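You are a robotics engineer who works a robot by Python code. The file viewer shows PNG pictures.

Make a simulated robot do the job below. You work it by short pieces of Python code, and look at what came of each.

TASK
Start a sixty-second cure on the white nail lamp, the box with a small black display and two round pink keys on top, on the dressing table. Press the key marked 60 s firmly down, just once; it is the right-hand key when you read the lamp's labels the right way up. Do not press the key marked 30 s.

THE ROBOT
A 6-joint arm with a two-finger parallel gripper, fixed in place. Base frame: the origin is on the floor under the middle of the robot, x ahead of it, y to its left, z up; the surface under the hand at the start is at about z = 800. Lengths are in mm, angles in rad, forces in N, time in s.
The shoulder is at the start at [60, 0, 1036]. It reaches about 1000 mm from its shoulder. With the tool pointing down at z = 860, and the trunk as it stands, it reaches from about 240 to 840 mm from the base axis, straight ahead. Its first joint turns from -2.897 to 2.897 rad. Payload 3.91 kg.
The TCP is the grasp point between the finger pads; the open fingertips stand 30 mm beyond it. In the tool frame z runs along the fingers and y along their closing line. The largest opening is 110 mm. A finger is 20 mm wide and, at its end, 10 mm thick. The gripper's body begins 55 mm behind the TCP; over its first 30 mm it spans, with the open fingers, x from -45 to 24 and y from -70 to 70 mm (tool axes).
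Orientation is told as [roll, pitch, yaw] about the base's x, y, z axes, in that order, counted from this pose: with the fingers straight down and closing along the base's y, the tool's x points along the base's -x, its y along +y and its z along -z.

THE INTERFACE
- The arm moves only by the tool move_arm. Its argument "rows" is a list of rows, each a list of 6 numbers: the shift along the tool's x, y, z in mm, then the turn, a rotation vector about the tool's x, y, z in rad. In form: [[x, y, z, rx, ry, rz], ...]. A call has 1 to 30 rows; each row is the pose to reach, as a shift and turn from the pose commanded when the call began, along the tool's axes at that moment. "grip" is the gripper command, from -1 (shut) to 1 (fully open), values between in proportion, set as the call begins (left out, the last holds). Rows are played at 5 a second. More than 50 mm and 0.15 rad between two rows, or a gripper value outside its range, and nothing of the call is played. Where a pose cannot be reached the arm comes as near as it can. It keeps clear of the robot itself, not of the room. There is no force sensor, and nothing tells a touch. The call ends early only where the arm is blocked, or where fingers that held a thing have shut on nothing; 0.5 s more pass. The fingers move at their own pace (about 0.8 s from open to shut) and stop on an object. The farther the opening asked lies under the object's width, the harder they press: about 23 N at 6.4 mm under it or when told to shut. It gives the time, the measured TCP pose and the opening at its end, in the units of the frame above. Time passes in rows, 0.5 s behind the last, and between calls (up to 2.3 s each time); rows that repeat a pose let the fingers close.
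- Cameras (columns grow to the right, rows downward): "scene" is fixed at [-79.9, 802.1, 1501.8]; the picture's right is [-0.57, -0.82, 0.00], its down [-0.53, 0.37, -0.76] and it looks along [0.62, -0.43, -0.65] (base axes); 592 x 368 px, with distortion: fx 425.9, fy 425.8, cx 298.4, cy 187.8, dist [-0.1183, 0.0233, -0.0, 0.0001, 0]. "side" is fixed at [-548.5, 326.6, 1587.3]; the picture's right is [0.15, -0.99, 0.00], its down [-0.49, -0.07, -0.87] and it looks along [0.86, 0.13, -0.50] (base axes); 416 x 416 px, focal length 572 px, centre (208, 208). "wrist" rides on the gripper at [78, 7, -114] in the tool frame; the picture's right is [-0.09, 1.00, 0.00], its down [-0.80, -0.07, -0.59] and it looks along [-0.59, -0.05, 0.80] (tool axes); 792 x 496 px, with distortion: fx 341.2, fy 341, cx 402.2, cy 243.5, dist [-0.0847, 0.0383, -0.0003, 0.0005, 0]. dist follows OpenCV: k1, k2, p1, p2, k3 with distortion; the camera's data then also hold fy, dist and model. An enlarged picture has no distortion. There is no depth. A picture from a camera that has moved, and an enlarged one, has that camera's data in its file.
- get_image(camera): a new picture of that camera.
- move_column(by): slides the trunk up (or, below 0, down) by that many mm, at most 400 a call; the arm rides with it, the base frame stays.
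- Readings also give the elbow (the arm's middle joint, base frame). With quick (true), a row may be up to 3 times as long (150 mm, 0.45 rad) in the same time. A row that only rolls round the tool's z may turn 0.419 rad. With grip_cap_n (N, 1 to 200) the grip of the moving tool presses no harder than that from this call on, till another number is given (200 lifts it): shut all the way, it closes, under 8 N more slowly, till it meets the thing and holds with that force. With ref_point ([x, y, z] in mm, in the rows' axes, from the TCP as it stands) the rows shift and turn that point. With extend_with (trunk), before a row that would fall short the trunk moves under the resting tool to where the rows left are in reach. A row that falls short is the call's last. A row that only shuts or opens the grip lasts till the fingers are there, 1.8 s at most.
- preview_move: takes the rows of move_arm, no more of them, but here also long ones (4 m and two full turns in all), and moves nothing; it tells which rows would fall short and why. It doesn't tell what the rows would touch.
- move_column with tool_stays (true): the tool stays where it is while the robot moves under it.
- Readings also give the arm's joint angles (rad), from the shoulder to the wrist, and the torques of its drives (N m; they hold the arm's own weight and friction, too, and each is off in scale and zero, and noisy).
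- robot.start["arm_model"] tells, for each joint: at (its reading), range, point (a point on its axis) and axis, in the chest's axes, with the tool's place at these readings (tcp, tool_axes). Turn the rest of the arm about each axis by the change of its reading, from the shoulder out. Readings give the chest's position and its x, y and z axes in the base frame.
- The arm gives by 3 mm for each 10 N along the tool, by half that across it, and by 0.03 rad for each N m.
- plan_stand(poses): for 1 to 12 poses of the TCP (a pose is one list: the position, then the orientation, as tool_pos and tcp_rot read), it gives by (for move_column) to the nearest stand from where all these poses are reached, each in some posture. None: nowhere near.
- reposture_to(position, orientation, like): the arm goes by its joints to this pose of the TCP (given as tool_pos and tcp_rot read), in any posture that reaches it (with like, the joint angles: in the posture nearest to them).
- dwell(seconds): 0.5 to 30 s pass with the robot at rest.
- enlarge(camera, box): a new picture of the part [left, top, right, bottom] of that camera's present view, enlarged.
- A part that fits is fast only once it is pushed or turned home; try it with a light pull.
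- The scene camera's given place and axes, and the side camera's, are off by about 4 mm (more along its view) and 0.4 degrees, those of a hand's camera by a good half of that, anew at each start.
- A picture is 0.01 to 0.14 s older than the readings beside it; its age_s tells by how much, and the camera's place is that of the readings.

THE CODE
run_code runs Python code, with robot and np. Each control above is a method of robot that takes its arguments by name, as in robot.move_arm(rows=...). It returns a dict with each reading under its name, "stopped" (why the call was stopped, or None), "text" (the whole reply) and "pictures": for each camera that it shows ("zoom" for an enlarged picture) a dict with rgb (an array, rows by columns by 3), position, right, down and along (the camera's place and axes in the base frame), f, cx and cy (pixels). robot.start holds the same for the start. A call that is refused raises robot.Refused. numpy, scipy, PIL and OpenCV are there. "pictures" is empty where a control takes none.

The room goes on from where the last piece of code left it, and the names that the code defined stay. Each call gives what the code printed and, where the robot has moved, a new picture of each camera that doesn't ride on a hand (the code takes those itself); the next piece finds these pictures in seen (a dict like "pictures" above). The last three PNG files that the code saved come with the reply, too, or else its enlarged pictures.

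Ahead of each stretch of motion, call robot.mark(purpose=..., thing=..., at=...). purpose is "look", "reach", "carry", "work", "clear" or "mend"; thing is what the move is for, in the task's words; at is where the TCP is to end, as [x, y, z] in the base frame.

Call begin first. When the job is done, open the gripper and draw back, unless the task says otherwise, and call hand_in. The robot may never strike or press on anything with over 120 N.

Request:
begin()

```text
The code runs in /workdir/runs/start0.
clock: 0.0
tool_pos: [466.1, 255.4, 1179.5]
tcp_rot: [-0.003, 0.0, 0.001]
gripper_width: 110.0
joint angles: [-0.695, 0.391, 0.0, 1.229, 0.0, 1.52, 0.695]
joint torques: [1.88, -14.39, -1.81, -9.81, -0.92, -0.19, -0.29]
elbow: [152.5, 77.4, 1451.8]
trunk travel left (down, up): [-451.0, 89.0]
chest position: [1.1, 0.7, 1037.2]
chest axes: [[1.0, 0.0, -0.0006], [0.0, 1.0, -0.0009], [0.0006, 0.0009, 1.0]]
at 0 s; pictures: scene, side
```

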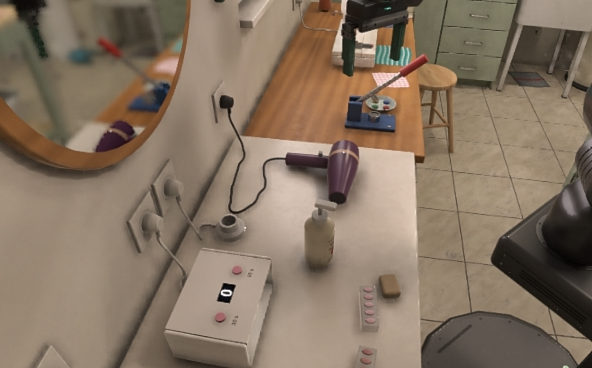

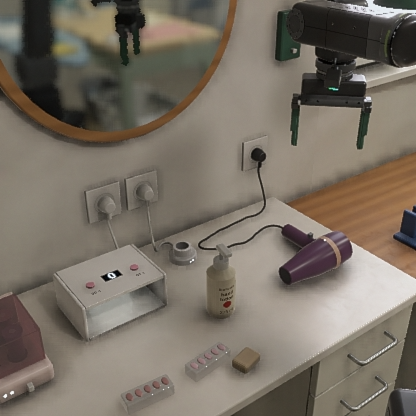

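```python
print(robot.start.keys())
print(robot.start['arm_model'])
from PIL import Image
a=robot.enlarge(camera='scene',box=[180,240,290,340])
b=robot.enlarge(camera='side',box=[70,240,160,330])
w=robot.get_image(camera='wrist')
for n,r in (('a',a),('b',b),('w',w)):
    for k,p in r['pictures'].items():
        print(n,k,{kk:vv for kk,vv in p.items() if kk!='rgb'},p['rgb'].shape)
        Image.fromarray(p['rgb']).save(n+'.png')
```

```text
dict_keys(['stopped', 'text', 'clock', 'tool_pos', 'tcp_rot', 'gripper_width', 'joint angles', 'joint torques', 'elbow', 'trunk travel left (down, up)', 'chest position', 'chest axes', 'pictures', 'arm_model'])
{'at': [-0.69516, 0.39183, 0.0, 1.22906, 0.0, 1.52088, 0.69516], 'range': [[-2.86234, 2.86234], [-1.46608, 2.05949], [0.0, 0.0], [0.03491, 2.6529], [-2.86234, 2.86234], [-2.00713, 2.00713], [-3.00197, 3.00197]], 'point': [[59.5, -0.7, -179.8], [59.3, -0.9, 0.2], [97.1, 30.5, 119.4], [149.7, 74.3, 416.8], [236.2, 146.4, 361.2], [465.6, 253.0, 349.2], [465.7, 253.1, 279.2]], 'axis': [[0.0006, 0.0009, -1.0], [-0.6405, 0.768, 0.0003], [0.0, 0.0, 0.0], [-0.6405, 0.768, 0.0003], [0.7671, 0.6397, -0.0489], [-0.6405, 0.768, 0.0002], [0.0007, 0.0008, -1.0]], 'slides': [False, False, False, False, False, False, False], 'tcp': [465.8, 253.2, 144.2], 'tool_axes': [[-1.0, 0.0, -0.0007], [0.0, 1.0, 0.0008], [0.0007, 0.0008, -1.0]]}
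a zoom {'position': array([ -79.9,  802.1, 1501.8]), 'right': array([-0.5708, -0.8211,  0.    ]), 'down': array([-0.5329,  0.3705, -0.7608]), 'along': array([ 0.6246, -0.4343, -0.649 ]), 'f': 1532.0, 'cx': 529.4, 'cy': -188.3, 'age_s': 0.118} (373, 592, 3)
b zoom {'position': array([-548.5,  326.6, 1587.3]), 'right': array([ 0.1489, -0.9888,  0.    ]), 'down': array([-0.4948, -0.0745, -0.8658]), 'along': array([ 0.8562,  0.1289, -0.5003]), 'f': 2641.5, 'cx': 637.9, 'cy': -147.9, 'age_s': 0.141} (416, 416, 3)
w wrist {'position': array([ 389.9,  260. , 1293. ]), 'right': array([ 0.0879,  0.9961, -0.0024]), 'down': array([ 0.8016, -0.0694,  0.5938]), 'along': array([ 0.5913, -0.0541, -0.8046]), 'f': 341.2, 'cx': 402.2, 'cy': 243.5, 'fy': 341.0, 'dist': array([-0.0847,  0.0383, -0.0003,  0.0005,  0.    ]), 'model': 'radial', 'age_s': 0.106} (496, 792, 3)
at 0 s; pictures: a.png, b.png, w.png
```

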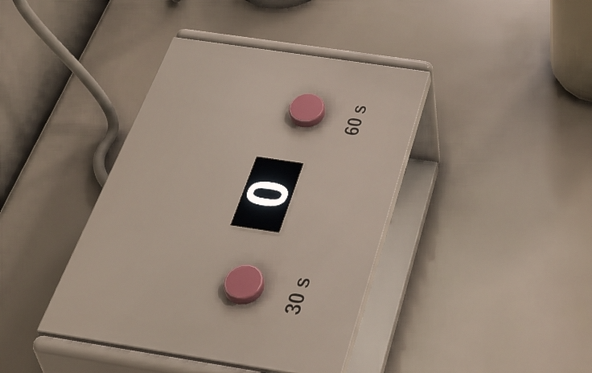

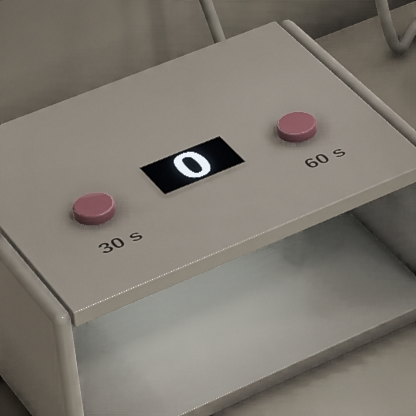

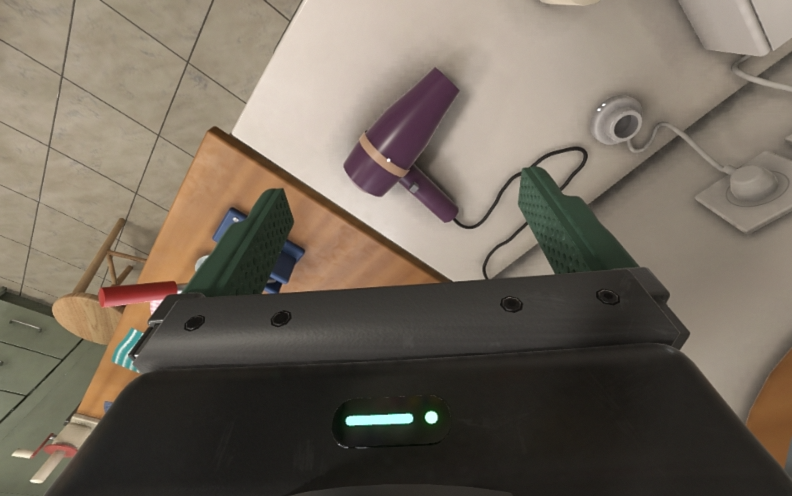

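```python
import cv2
A=a['pictures']['zoom'];B=b['pictures']['zoom']
def ray(p,uv):
    if 'dist' in p and p['dist'] is not None:
        K=np.array([[p['f'],0,p['cx']],[0,p.get('fy',p['f']),p['cy']],[0,0,1]])
        x,y=cv2.undistortPoints(np.array([[uv]],float),K,np.array(p['dist'],float))[0,0]
    else:
        x=(uv[0]-p['cx'])/p['f'];y=(uv[1]-p['cy'])/p['f']
    d=x*np.array(p['right'])+y*np.array(p['down'])+np.array(p['along'])
    return np.array(p['position'],float),d/np.linalg.norm(d)
def tri(*rs):
    M=np.zeros((3,3));v=np.zeros(3)
    for o,d in rs:
        P=np.eye(3)-np.outer(d,d);M+=P;v+=P@o
    X=np.linalg.solve(M,v)
    return X,[round(np.linalg.norm((np.eye(3)-np.outer(d,d))@(X-o)),1) for o,d in rs]
np.set_printoptions(precision=2,suppress=True)
for n,ua,ub in [('60',(307.5,108),(296.5,124)),('30',(244,283),(93.5,206)),('disp',(267,194),(192,165)),('dispc1',(257,157),(226,136)),('dispc2',(303,163),(245,161)),('dispc3',(279,232),(163,193)),('dispc4',(231,225),(140,168)),('backcorner',(174,38),(275,22))]:
    print(n,*tri(ray(A,ua),ray(B,ub)))
S=robot.start['pictures']
print(S.keys())
for n,ua,ub in [('bottle top',(325,205),(223,249)),('plug1',(152,222),(106,204)),('plug2',(174,187),(146,191)),('blackplug',(227,101),(259,154)),('soap',(389,283),(246,357))]:
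    print(n,*tri(ray(S['scene'],ua),ray(S['side'],ub)))
for k in S: Image.fromarray(S[k]['rgb']).resize((S[k]['rgb'].shape[1]*2,S[k]['rgb'].shape[0]*2),Image.LANCZOS).save(k+'.png')
```

```text
60 [377.39 618.24 895.69] [np.float64(2.5), np.float64(2.5)]
30 [307.52 688.55 894.87] [np.float64(2.3), np.float64(2.3)]
disp [346.43 657.28 891.44] [np.float64(2.4), np.float64(2.4)]
dispc1 [371.26 650.04 888.94] [np.float64(1.4), np.float64(1.4)]
dispc2 [352.02 634.9  892.04] [np.float64(2.4), np.float64(2.4)]
dispc3 [323.29 662.91 893.05] [np.float64(2.5), np.float64(2.5)]
dispc4 [340.58 679.   891.6 ] [np.float64(2.3), np.float64(2.3)]
backcorner [461.64 651.79 891.03] [np.float64(2.2), np.float64(2.2)]
dict_keys(['scene', 'wrist', 'side'])
bottle top [364.11 433.69 967.08] [np.float64(2.0), np.float64(2.0)]
plug1 [510.16 713.94 961.49] [np.float64(2.2), np.float64(2.2)]
plug2 [582.65 641.56 960.33] [np.float64(1.0), np.float64(1.0)]
blackplug [824.75 397.47 962.62] [np.float64(2.4), np.float64(2.4)]
soap [231.02 370.72 824.42] [np.float64(4.0), np.float64(4.0)]
at 0 s; pictures: scene.png, wrist.png, side.png
```

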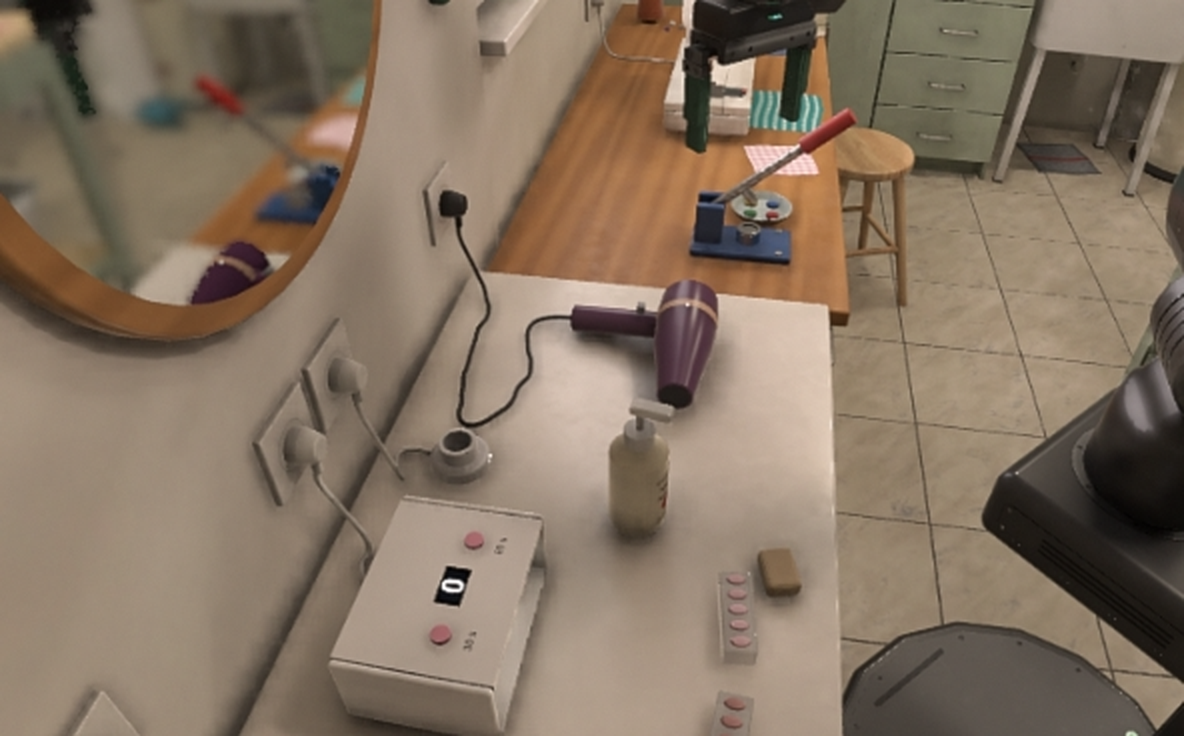

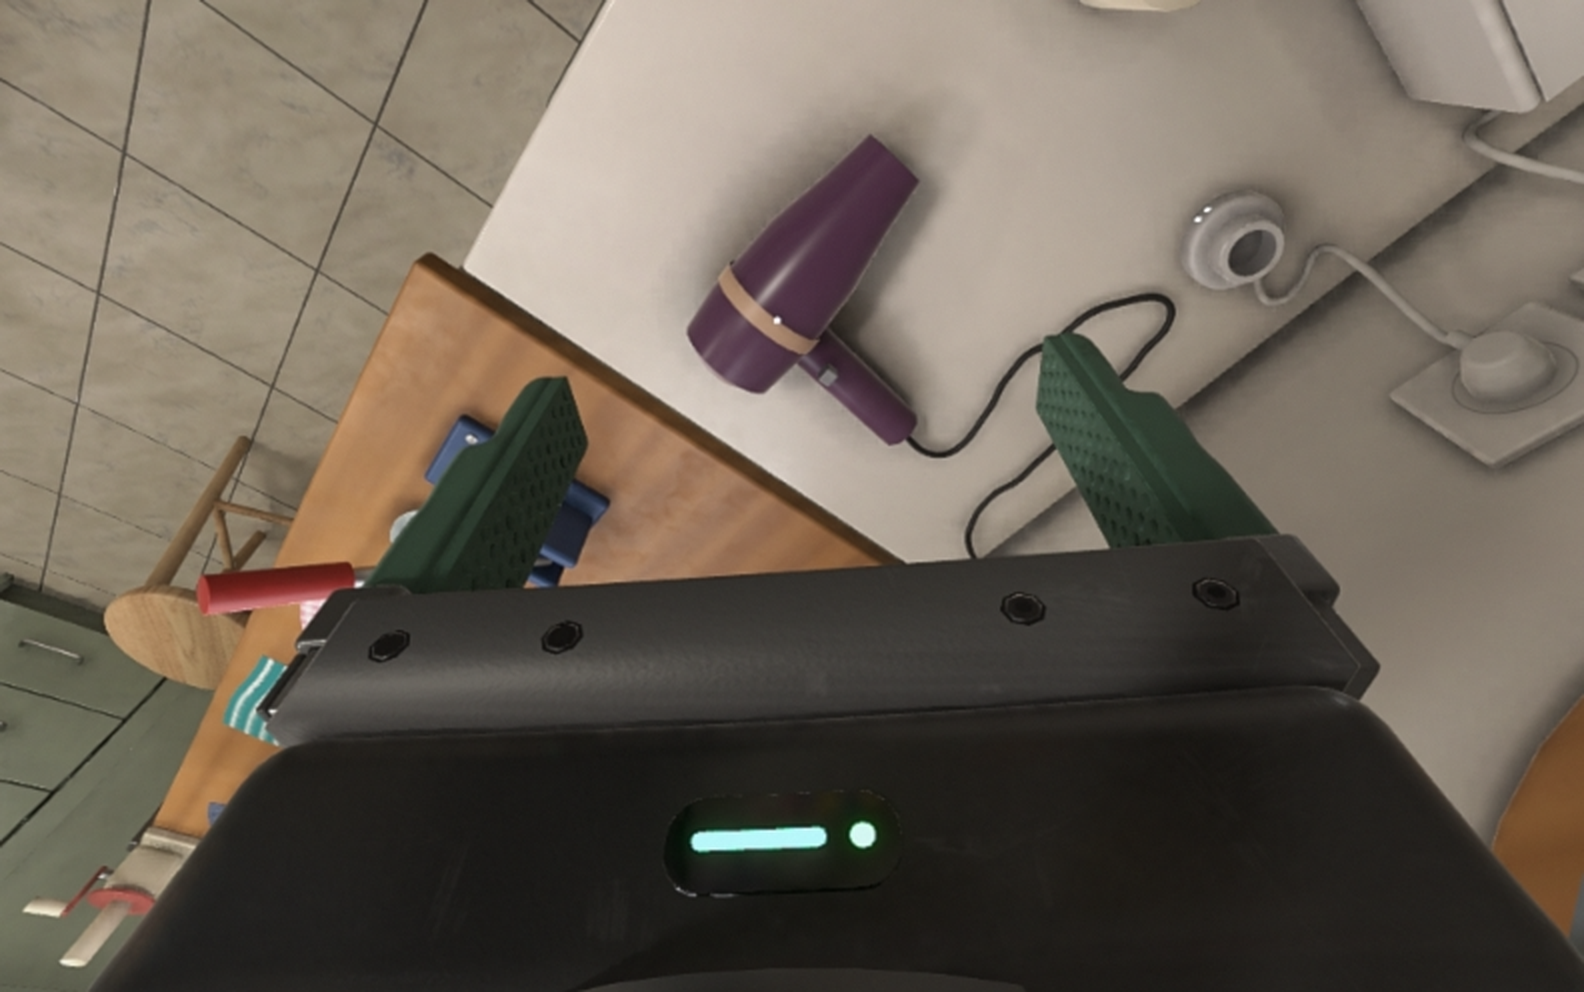

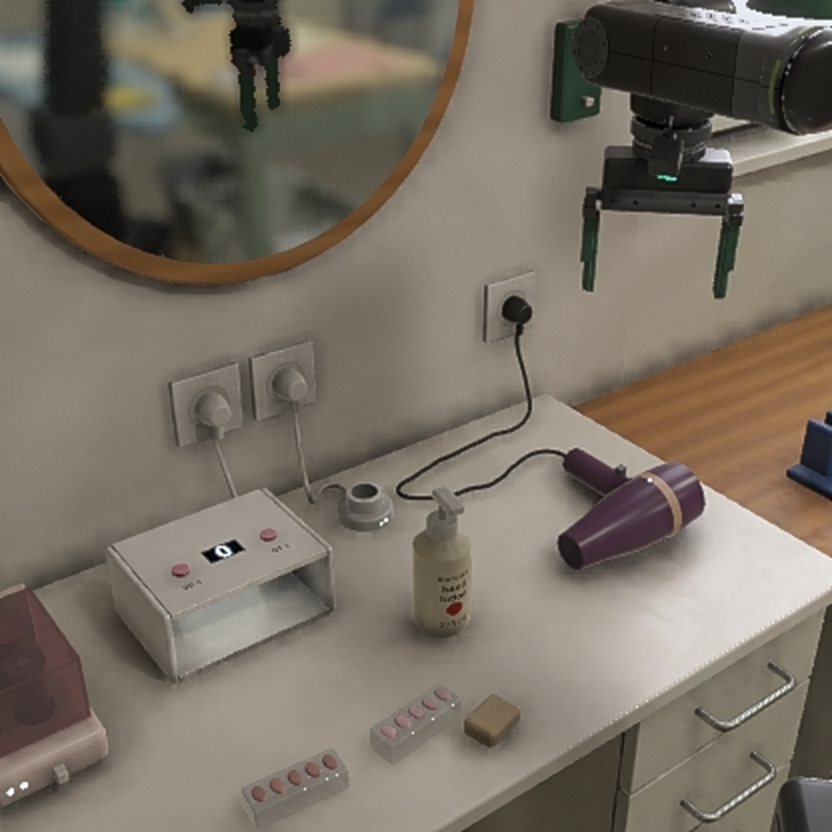

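```python
from scipy.spatial.transform import Rotation as Rot
R0=np.diag([-1.,1,-1])
def Rof(rpy): return Rot.from_euler('xyz',rpy).as_matrix()@R0
cmdP=np.array(robot.start['tool_pos'],float);cmdR=Rof([0,0,0])
def rows_for(poses):
    return [list(map(float,np.r_[cmdR.T@(np.array(p)-cmdP),Rot.from_matrix(cmdR.T@R).as_rotvec()])) for p,R in poses]
key=np.array([377.4,618.2,895.7]);yaw=0.785
hover=key+[0,0,30+55]
P0=cmdP.copy();P1=P0+[-30,130,0];P2=hover+[0,0,130];P3=hover
N=16;poses=[]
for i in range(1,N+1):
    t=i/N;s=0.5*t+0.5*(3*t*t-2*t**3)
    p=(1-s)**3*P0+3*s*(1-s)**2*P1+3*s*s*(1-s)*P2+s**3*P3
    poses.append((p,Rof([0,0,yaw*(3*t*t-2*t**3)])))
print(np.array([p for p,_ in poses]));print(np.linalg.norm(np.diff([P0]+[p for p,_ in poses],axis=0),axis=1))
print(robot.preview_move(rows=rows_for(poses+[(key+[0,0,18],Rof([0,0,yaw]))]))['text'])
```

```text
[[ 462.67  270.18 1179.22]
 [ 457.99  290.13 1178.05]
 [ 452.06  315.07 1175.48]
 [ 445.    344.53 1171.05]
 [ 436.98  377.65 1164.36]
 [ 428.31  413.22 1155.15]
 [ 419.34  449.74 1143.29]
 [ 410.5   485.55 1128.85]
 [ 402.2   519.   1112.04]
 [ 394.83  548.6  1093.27]
 [ 388.69  573.22 1073.11]
 [ 383.93  592.2  1052.28]
 [ 380.61  605.45 1031.64]
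 [ 378.59  613.47 1012.15]
 [ 377.63  617.27  994.83]
 [ 377.4   618.2   980.7 ]]
[15.18 20.53 25.77 30.61 34.72 37.75 39.43 39.62 38.34 35.82 32.41 28.58
 24.75 21.17 17.76 14.16]
every row is in reach
at 0 s; pictures: scene, side
```

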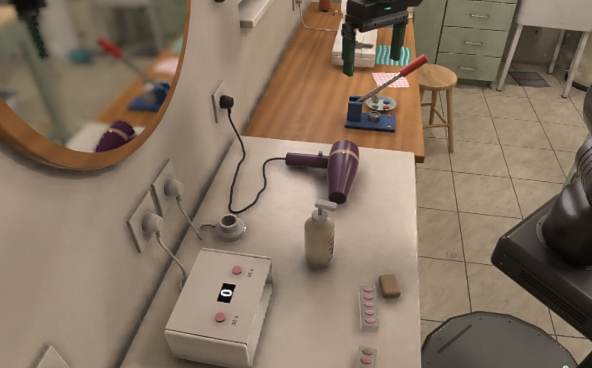

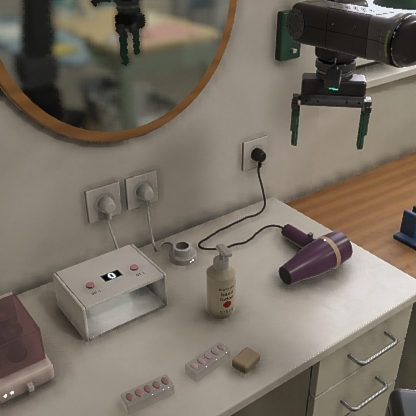

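```python
def go(poses,**kw):
    global cmdP,cmdR
    r=robot.move_arm(rows=rows_for(poses),**kw)
    cmdP=np.array(poses[-1][0],float);cmdR=poses[-1][1]
    print(r['text']);return r
robot.mark(purpose='reach',thing='60 s key of the nail lamp',at=[float(v) for v in hover])
r1=go(poses,grip=-1)
w=robot.get_image(camera='wrist');W=w['pictures']['wrist']
Image.fromarray(W['rgb']).save('w.png')
a2=robot.enlarge(camera='scene',box=[180,190,300,300]);A2=a2['pictures']['zoom'];Image.fromarray(A2['rgb']).save('a.png')
b2=robot.enlarge(camera='side',box=[90,200,180,290]);B2=b2['pictures']['zoom'];Image.fromarray(B2['rgb']).save('b.png')
```

```text
clock: 4.2
tool_pos: [377.5, 617.7, 981.4]
tcp_rot: [-0.001, 0.006, 0.788]
gripper_width: 0.0
joint angles: [-1.189, 1.033, 0.0, 0.712, 0.002, 1.398, 0.401]
joint torques: [1.58, -26.66, -1.71, -9.12, -0.88, -0.22, -0.23]
elbow: [187.2, 317.2, 1297.7]
joints allow a turn about the tool's z of: [2.618, -3.316]
trunk travel left (down, up): [-451.0, 89.0]
chest position: [0.6, 3.1, 1036.0]
chest axes: [[1.0, 0.0, -0.0005], [0.0, 1.0, -0.0023], [0.0005, 0.0023, 1.0]]
at 4 s; pictures: scene, side, w.png, a.png, b.png
```

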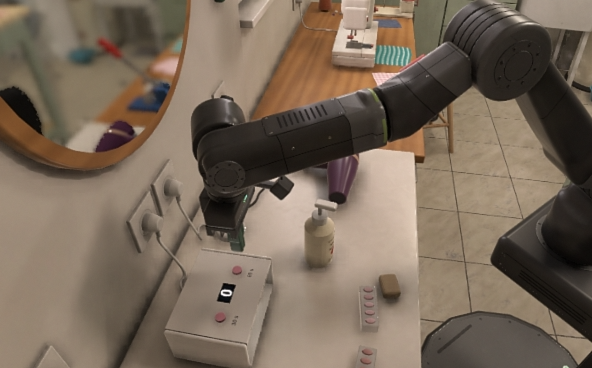

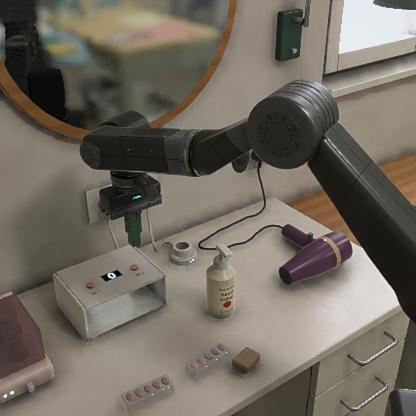

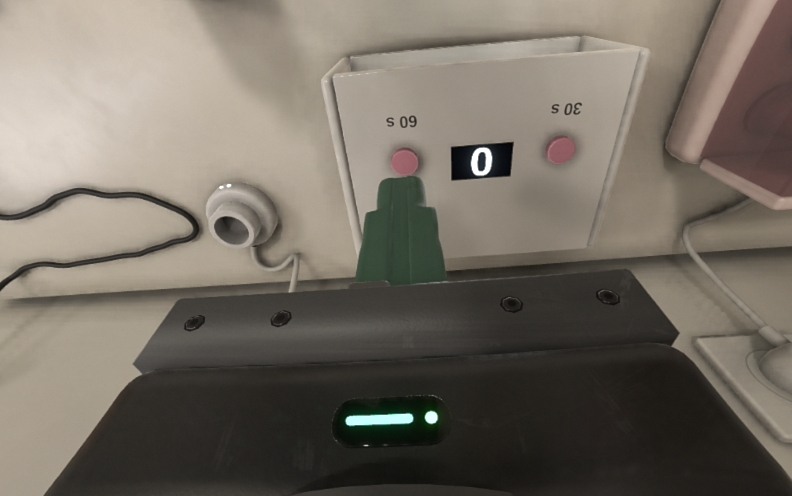

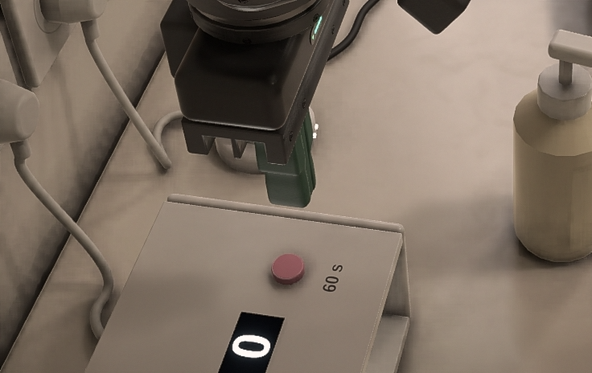

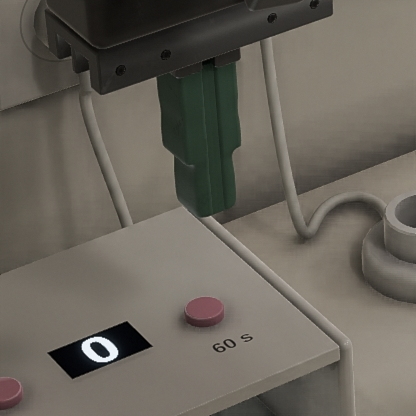

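```python
wz=robot.enlarge(camera='wrist',box=[335,125,475,213])['pictures']['zoom']
az=robot.enlarge(camera='scene',box=[190,228,290,290])['pictures']['zoom']
bz=robot.enlarge(camera='side',box=[100,215,170,285])['pictures']['zoom']
def proj(p,X):
    d=np.array(X)-p['position'];z=d@p['along']
    return np.array([p['cx']+p['f']*(d@p['right'])/z,p['cy']+p['f']*(d@p['down'])/z])
print('60',tri(ray(A,(307.5,108)),ray(B,(296.5,124)),ray(W,(404.5,162))))
print('30',tri(ray(A,(244,283)),ray(B,(93.5,206)),ray(W,(562,151))))
for z in (890,895,900):
    o,d=ray(W,(404.5,162));print(o+d*(z-o[2])/d[2])
    o,d=ray(W,(562,151));print(o+d*(z-o[2])/d[2])
Pm=np.array(r1['tool_pos']);Rm=Rof(r1['tcp_rot'])
for n,p in (('w',wz),('a',az),('b',bz)):
    im=cv2.resize(p['rgb'],None,fx=2,fy=2,interpolation=cv2.INTER_CUBIC)
    im=np.clip(im*1.4,0,255).astype(np.uint8)
    pts=np.array([proj(p,Pm+Rm@[x,y,30]) for x,y in ((10,10),(10,-10),(-10,-10),(-10,10))])
    cv2.polylines(im,[np.int32(pts*2+.5)],True,(255,255,0),1)
    pts=np.array([proj(p,key+[9*np.cos(t),9*np.sin(t),0]) for t in np.linspace(0,6.28,30)])
    cv2.polylines(im,[np.int32(pts*2+.5)],True,(0,255,255),1)
    Image.fromarray(im).save(n+'.png')
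```

```text
60 (array([379.34, 619.33, 894.98]), [np.float64(2.9), np.float64(2.8), np.float64(2.6)])
30 (array([310.75, 689.72, 892.78]), [np.float64(3.0), np.float64(2.7), np.float64(2.6)])
[382.59 622.95 890.  ]
[312.41 693.63 890.  ]
[381.01 621.58 895.  ]
[312.55 690.53 895.  ]
[379.43 620.21 900.  ]
[312.69 687.43 900.  ]
at 4 s; pictures: w.png, a.png, b.png
```

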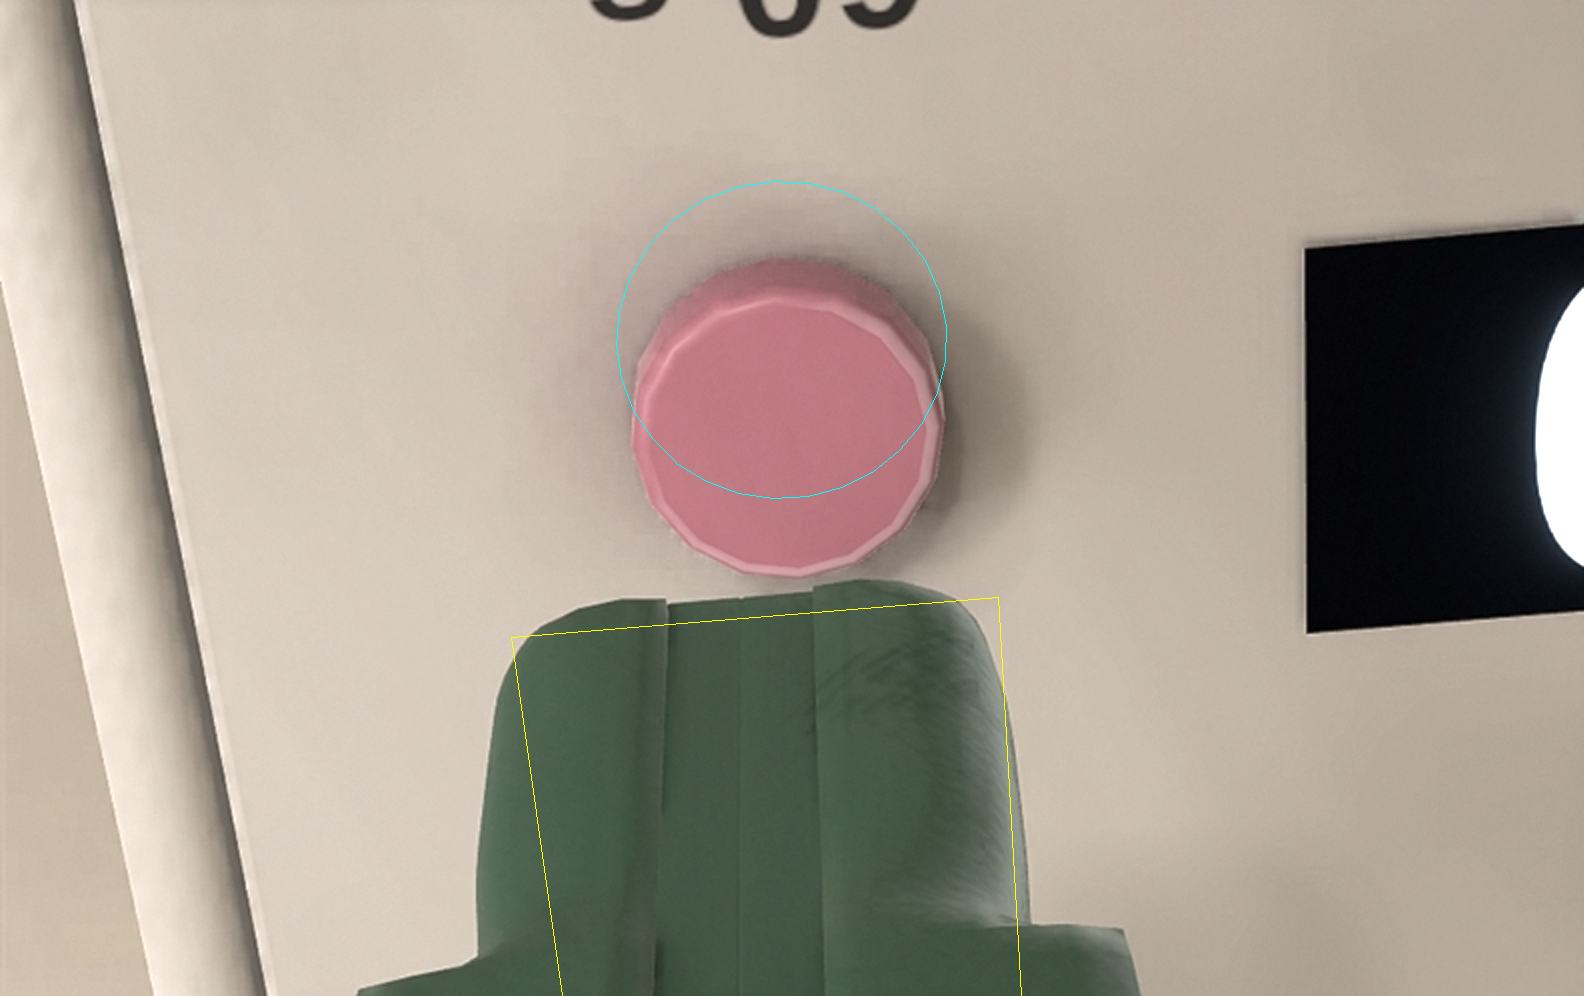

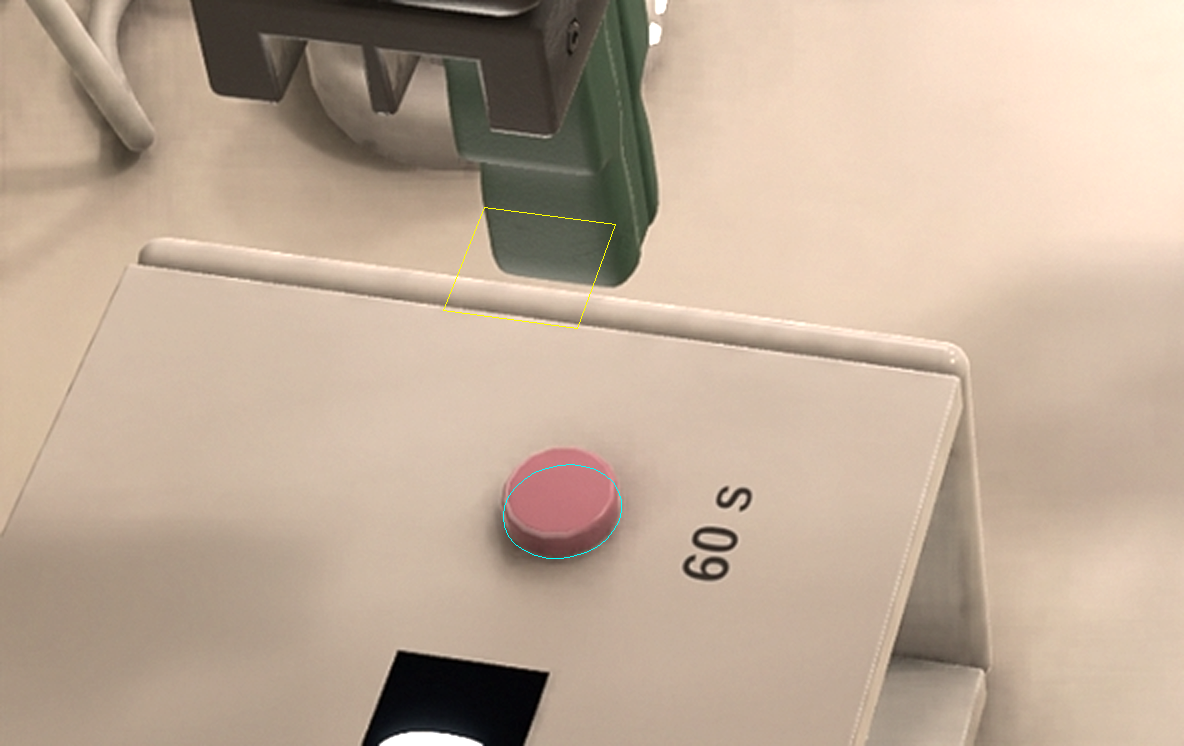

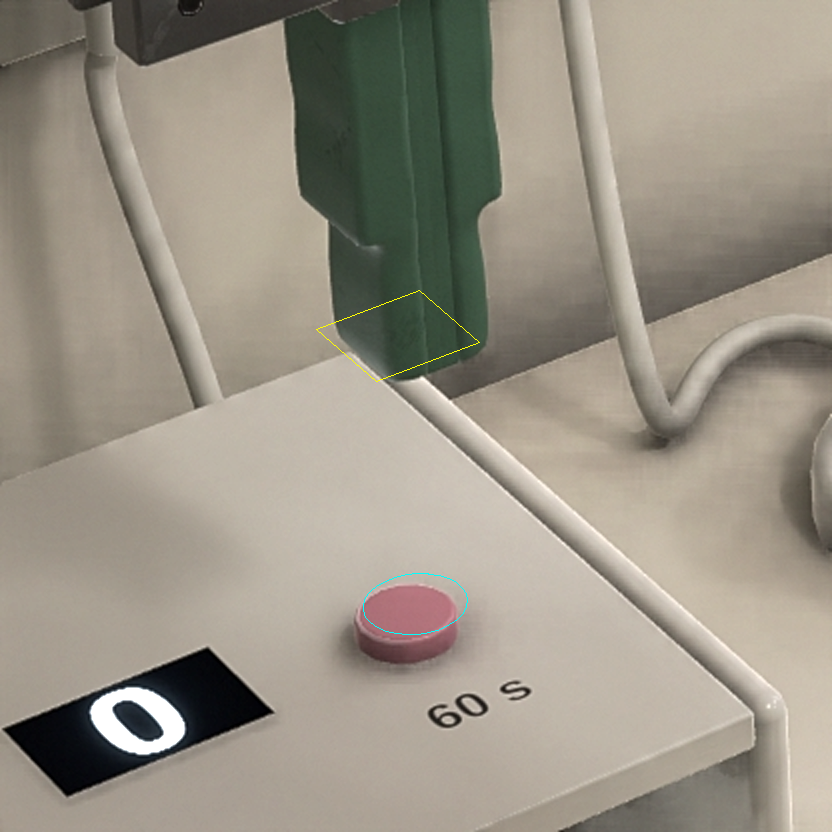

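```python
ra=ray(az,((561-48)/2,(493+35)/2));rb=ray(bz,((406-12)/2,(613-6)/2));rw=ray(wz,((789+11)/2,(432+17)/2))
print(tri(ra,rb,rw));print(tri(ra,rb));print(tri(ra,rw));print(tri(rb,rw))
```

```text
(array([383.14, 624.17, 890.19]), [np.float64(0.2), np.float64(0.4), np.float64(0.3)])
(array([383.42, 624.04, 889.88]), [np.float64(0.3), np.float64(0.3)])
(array([383.03, 624.37, 890.18]), [np.float64(0.1), np.float64(0.1)])
(array([383.06, 624.05, 890.49]), [np.float64(0.3), np.float64(0.3)])
at 4 s; pictures: none, as the robot has not moved
```

```python
key=np.array([383.0,624.1,890.2]);Rk=Rof([0,0,yaw])
pre=key+[0,0,38]
robot.mark(purpose='reach',thing='60 s key of the nail lamp',at=[float(v) for v in pre])
s0=cmdP.copy()
ps=[(np.r_[s0[:2]+(pre-s0)[:2]*u,s0[2]+(pre-s0)[2]*v],Rk) for u,v in ((.35,.2),(.75,.48),(1,.74),(1,.91),(1,1))]
r2=go(ps)
def looks():
    out={}
    for n,c,bx in (('w','wrist',[320,110,560,260]),('a','scene',[190,245,290,307]),('b','side',[95,230,165,300])):
        p=robot.enlarge(camera=c,box=bx)['pictures']['zoom'];out[n]=p
        im=p['rgb'] if n=='w' else cv2.resize(p['rgb'],None,fx=2,fy=2,interpolation=cv2.INTER_CUBIC)
        Image.fromarray(np.clip(im*1.3,0,255).astype(np.uint8)).save(n+'.png')
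    return out
L2=looks()
```

```text
clock: 5.6
tool_pos: [383.3, 622.5, 927.9]
tcp_rot: [0.0, -0.001, 0.788]
gripper_width: 0.0
joint angles: [-1.183, 1.101, 0.0, 0.73, 0.0, 1.307, 0.398]
joint torques: [1.55, -27.72, -1.7, -8.78, -0.9, -0.22, -0.26]
elbow: [196.7, 335.2, 1276.0]
joints allow a turn about the tool's z of: [2.618, -3.316]
trunk travel left (down, up): [-451.0, 89.0]
chest position: [0.6, 3.2, 1036.0]
chest axes: [[1.0, 0.0, -0.0005], [0.0, 1.0, -0.0024], [0.0005, 0.0024, 1.0]]
at 6 s; pictures: scene, side, w.png, a.png, b.png
```

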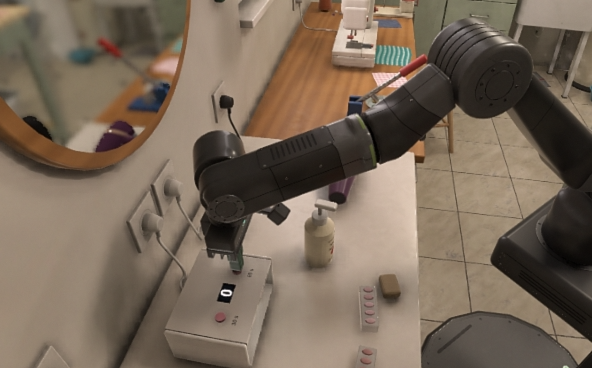

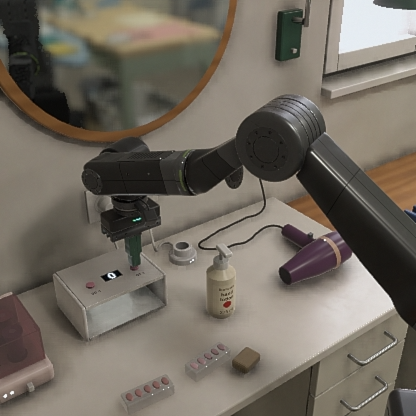

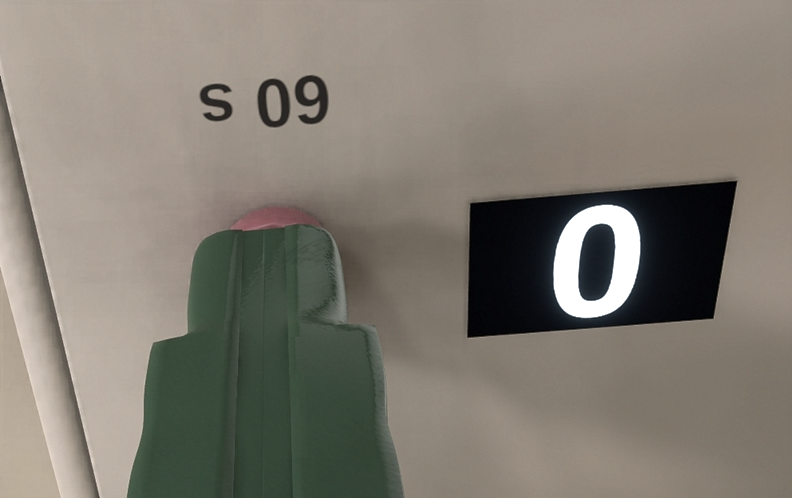

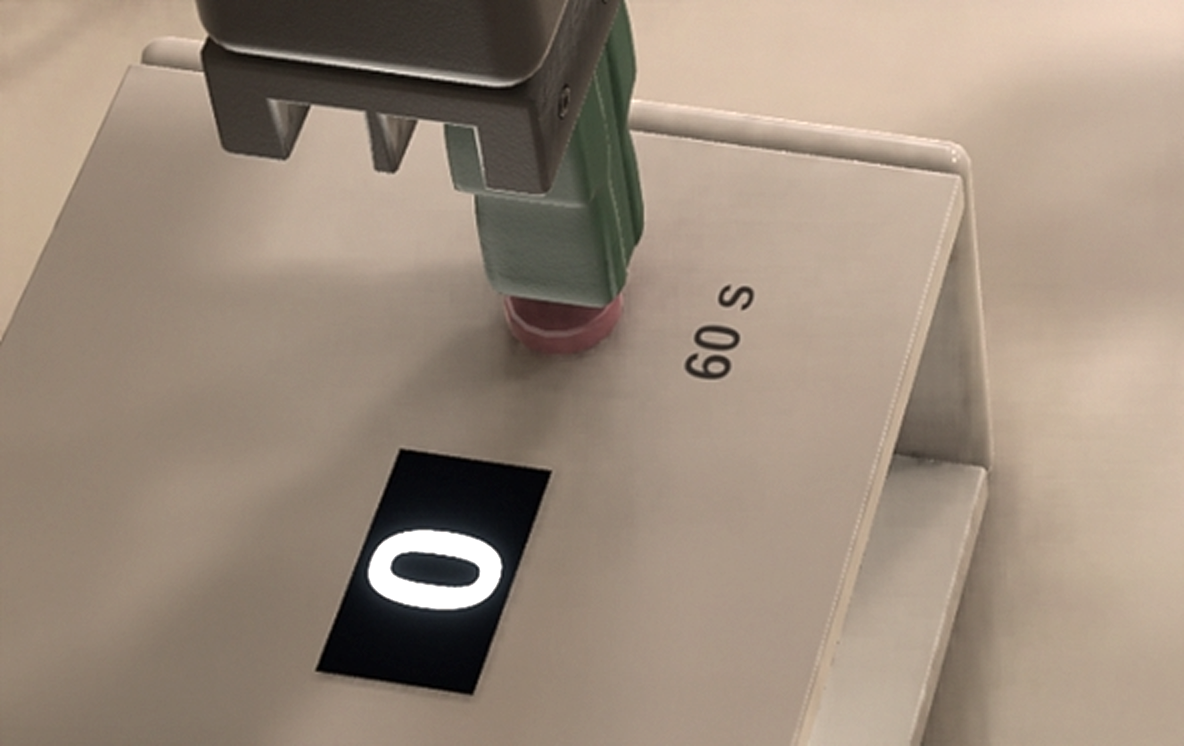

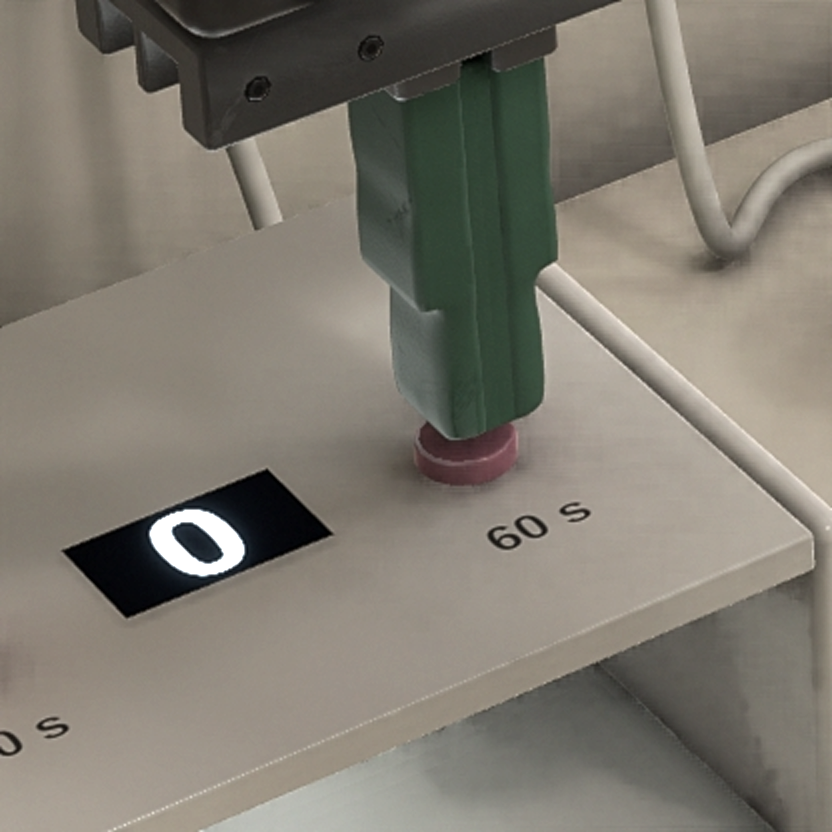

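```python
tgt=np.array([382.8,624.5,912.0])
robot.mark(purpose='work',thing='60 s key of the nail lamp',at=[float(v) for v in tgt])
r3=go([(np.r_[tgt[:2],z],Rk) for z in (924,920,917,914,912)])
L3=looks()
```

```text
clock: 6.8
tool_pos: [383.1, 623.4, 918.2]
tcp_rot: [-0.001, -0.003, 0.787]
gripper_width: 0.0
joint angles: [-1.185, 1.115, 0.0, 0.735, -0.002, 1.286, 0.398]
joint torques: [1.21, -20.54, -1.44, -6.4, -0.28, -0.69, -0.24]
elbow: [196.8, 335.1, 1272.0]
joints allow a turn about the tool's z of: [2.618, -3.316]
trunk travel left (down, up): [-451.0, 89.0]
chest position: [-0.4, 0.6, 1037.2]
chest axes: [[1.0, -0.0001, -0.0001], [0.0001, 1.0, -0.0016], [0.0001, 0.0016, 1.0]]
at 7 s; pictures: scene, side, w.png, a.png, b.png
```

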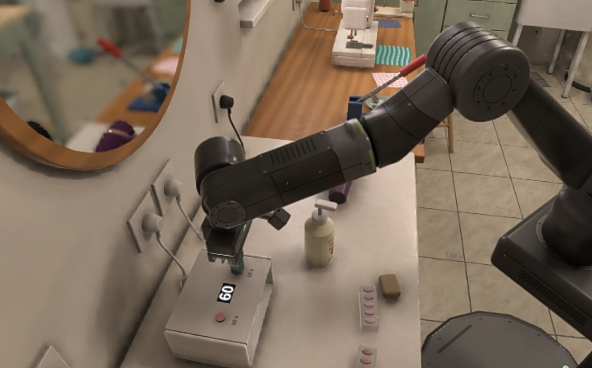

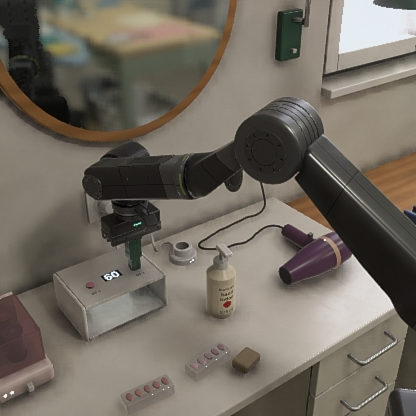

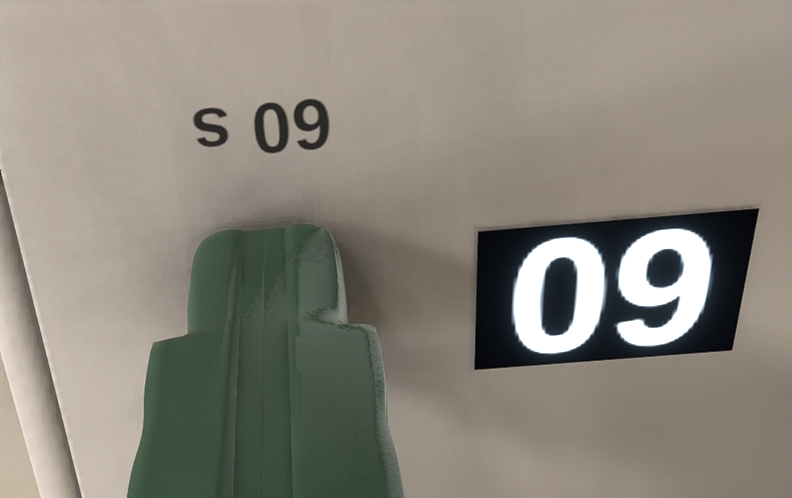

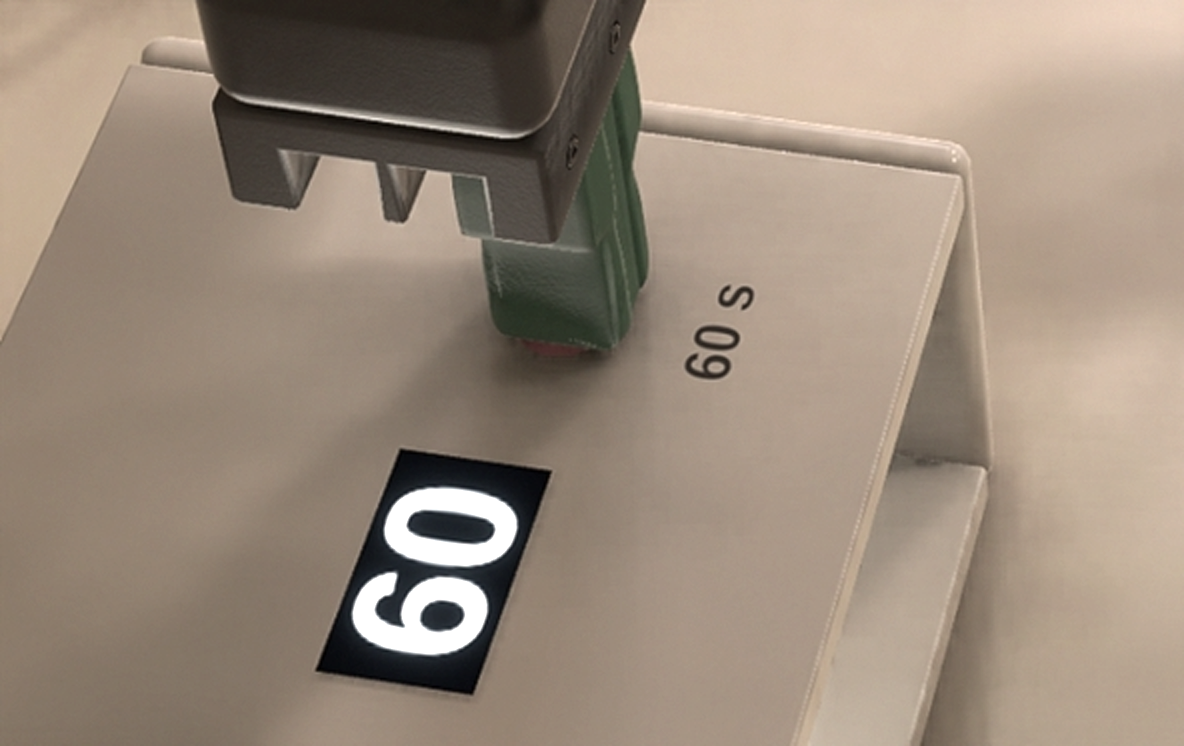

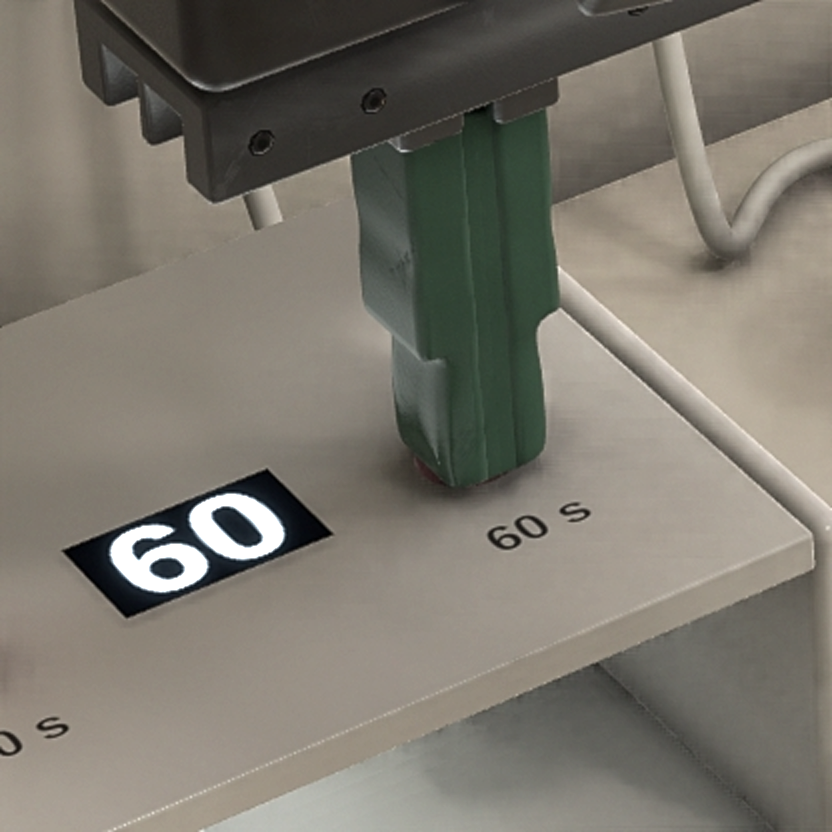

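```python
end=np.array([360.,595.,1070.])
robot.mark(purpose='clear',thing='60 s key of the nail lamp',at=[float(v) for v in end])
r4=go([(np.r_[tgt[:2],z],Rk) for z in (926,948)])
r5=go([(np.array(p),Rk) for p in ([381,622.5,975],[376,616,1007],[369,607,1037],[363,599,1059],end)],grip=1)
for n,c,bx in (('a','scene',[140,230,320,368]),('b','side',[45,220,180,355])):
    Image.fromarray(robot.enlarge(camera=c,box=bx)['pictures']['zoom']['rgb']).save(n+'.png')
Image.fromarray(robot.get_image(camera='wrist')['pictures']['wrist']['rgb']).save('w.png')
```

```text
clock: 7.7
tool_pos: [382.1, 623.4, 949.5]
tcp_rot: [-0.001, -0.002, 0.787]
gripper_width: 0.0
joint angles: [-1.185, 1.079, 0.0, 0.714, 0.0, 1.347, 0.4]
joint torques: [1.84, -27.2, -1.62, -9.48, -0.9, -0.06, -0.28]
elbow: [191.7, 327.9, 1282.1]
joints allow a turn about the tool's z of: [2.618, -3.316]
trunk travel left (down, up): [-451.0, 89.0]
chest position: [0.3, 1.6, 1037.0]
chest axes: [[1.0, 0.0001, -0.0005], [-0.0001, 1.0, -0.0024], [0.0005, 0.0024, 1.0]]
clock: 9.0
tool_pos: [360.3, 593.5, 1071.2]
tcp_rot: [-0.001, -0.001, 0.785]
gripper_width: 109.9
joint angles: [-1.201, 0.89, 0.0, 0.733, 0.0, 1.515, 0.414]
joint torques: [1.93, -24.13, -1.53, -9.97, -0.9, -0.16, -0.29]
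elbow: [169.2, 284.3, 1346.8]
joints allow a turn about the tool's z of: [2.443, -3.316]
trunk travel left (down, up): [-451.0, 89.0]
chest position: [0.2, 1.3, 1037.0]
chest axes: [[1.0, 0.0, -0.0004], [0.0, 1.0, -0.0021], [0.0004, 0.0021, 1.0]]
at 9 s; pictures: scene, side, a.png, b.png, w.png
```

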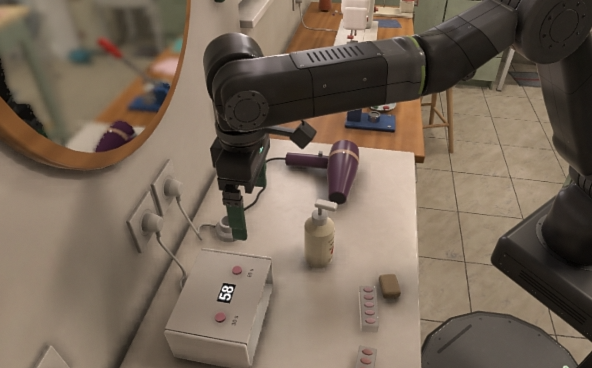

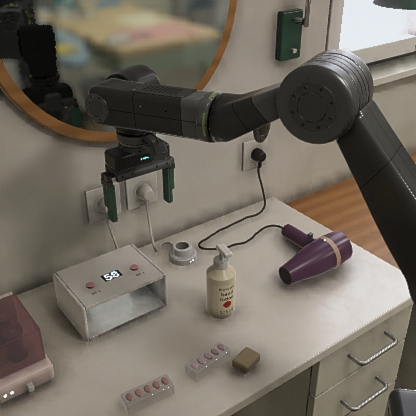

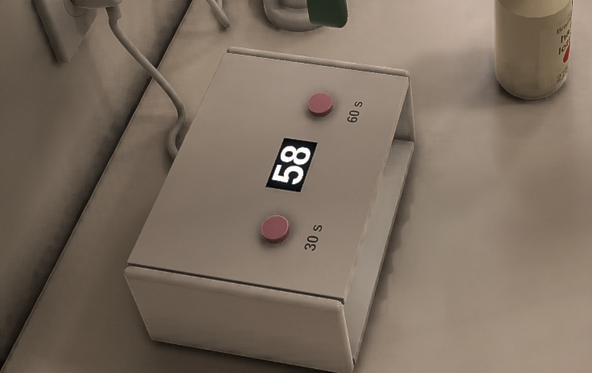

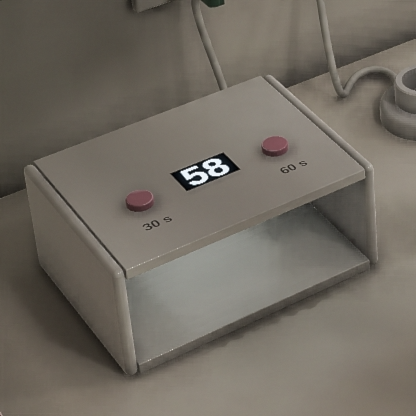

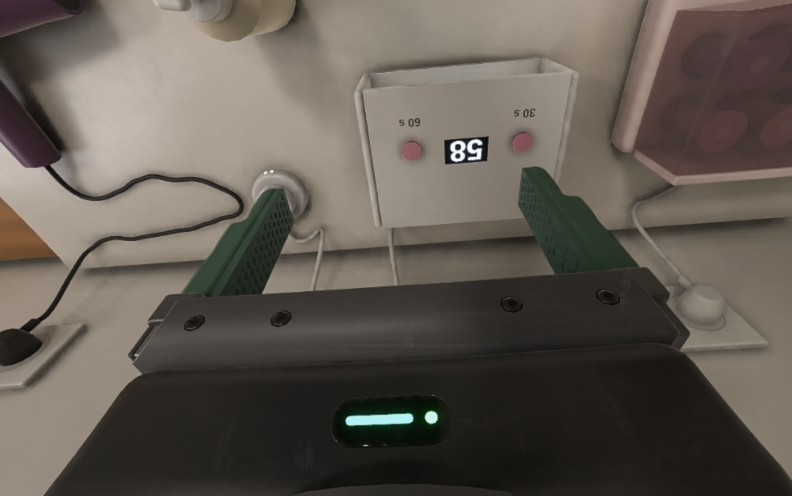

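Request:
hand_in()

```text
Handed in.
```

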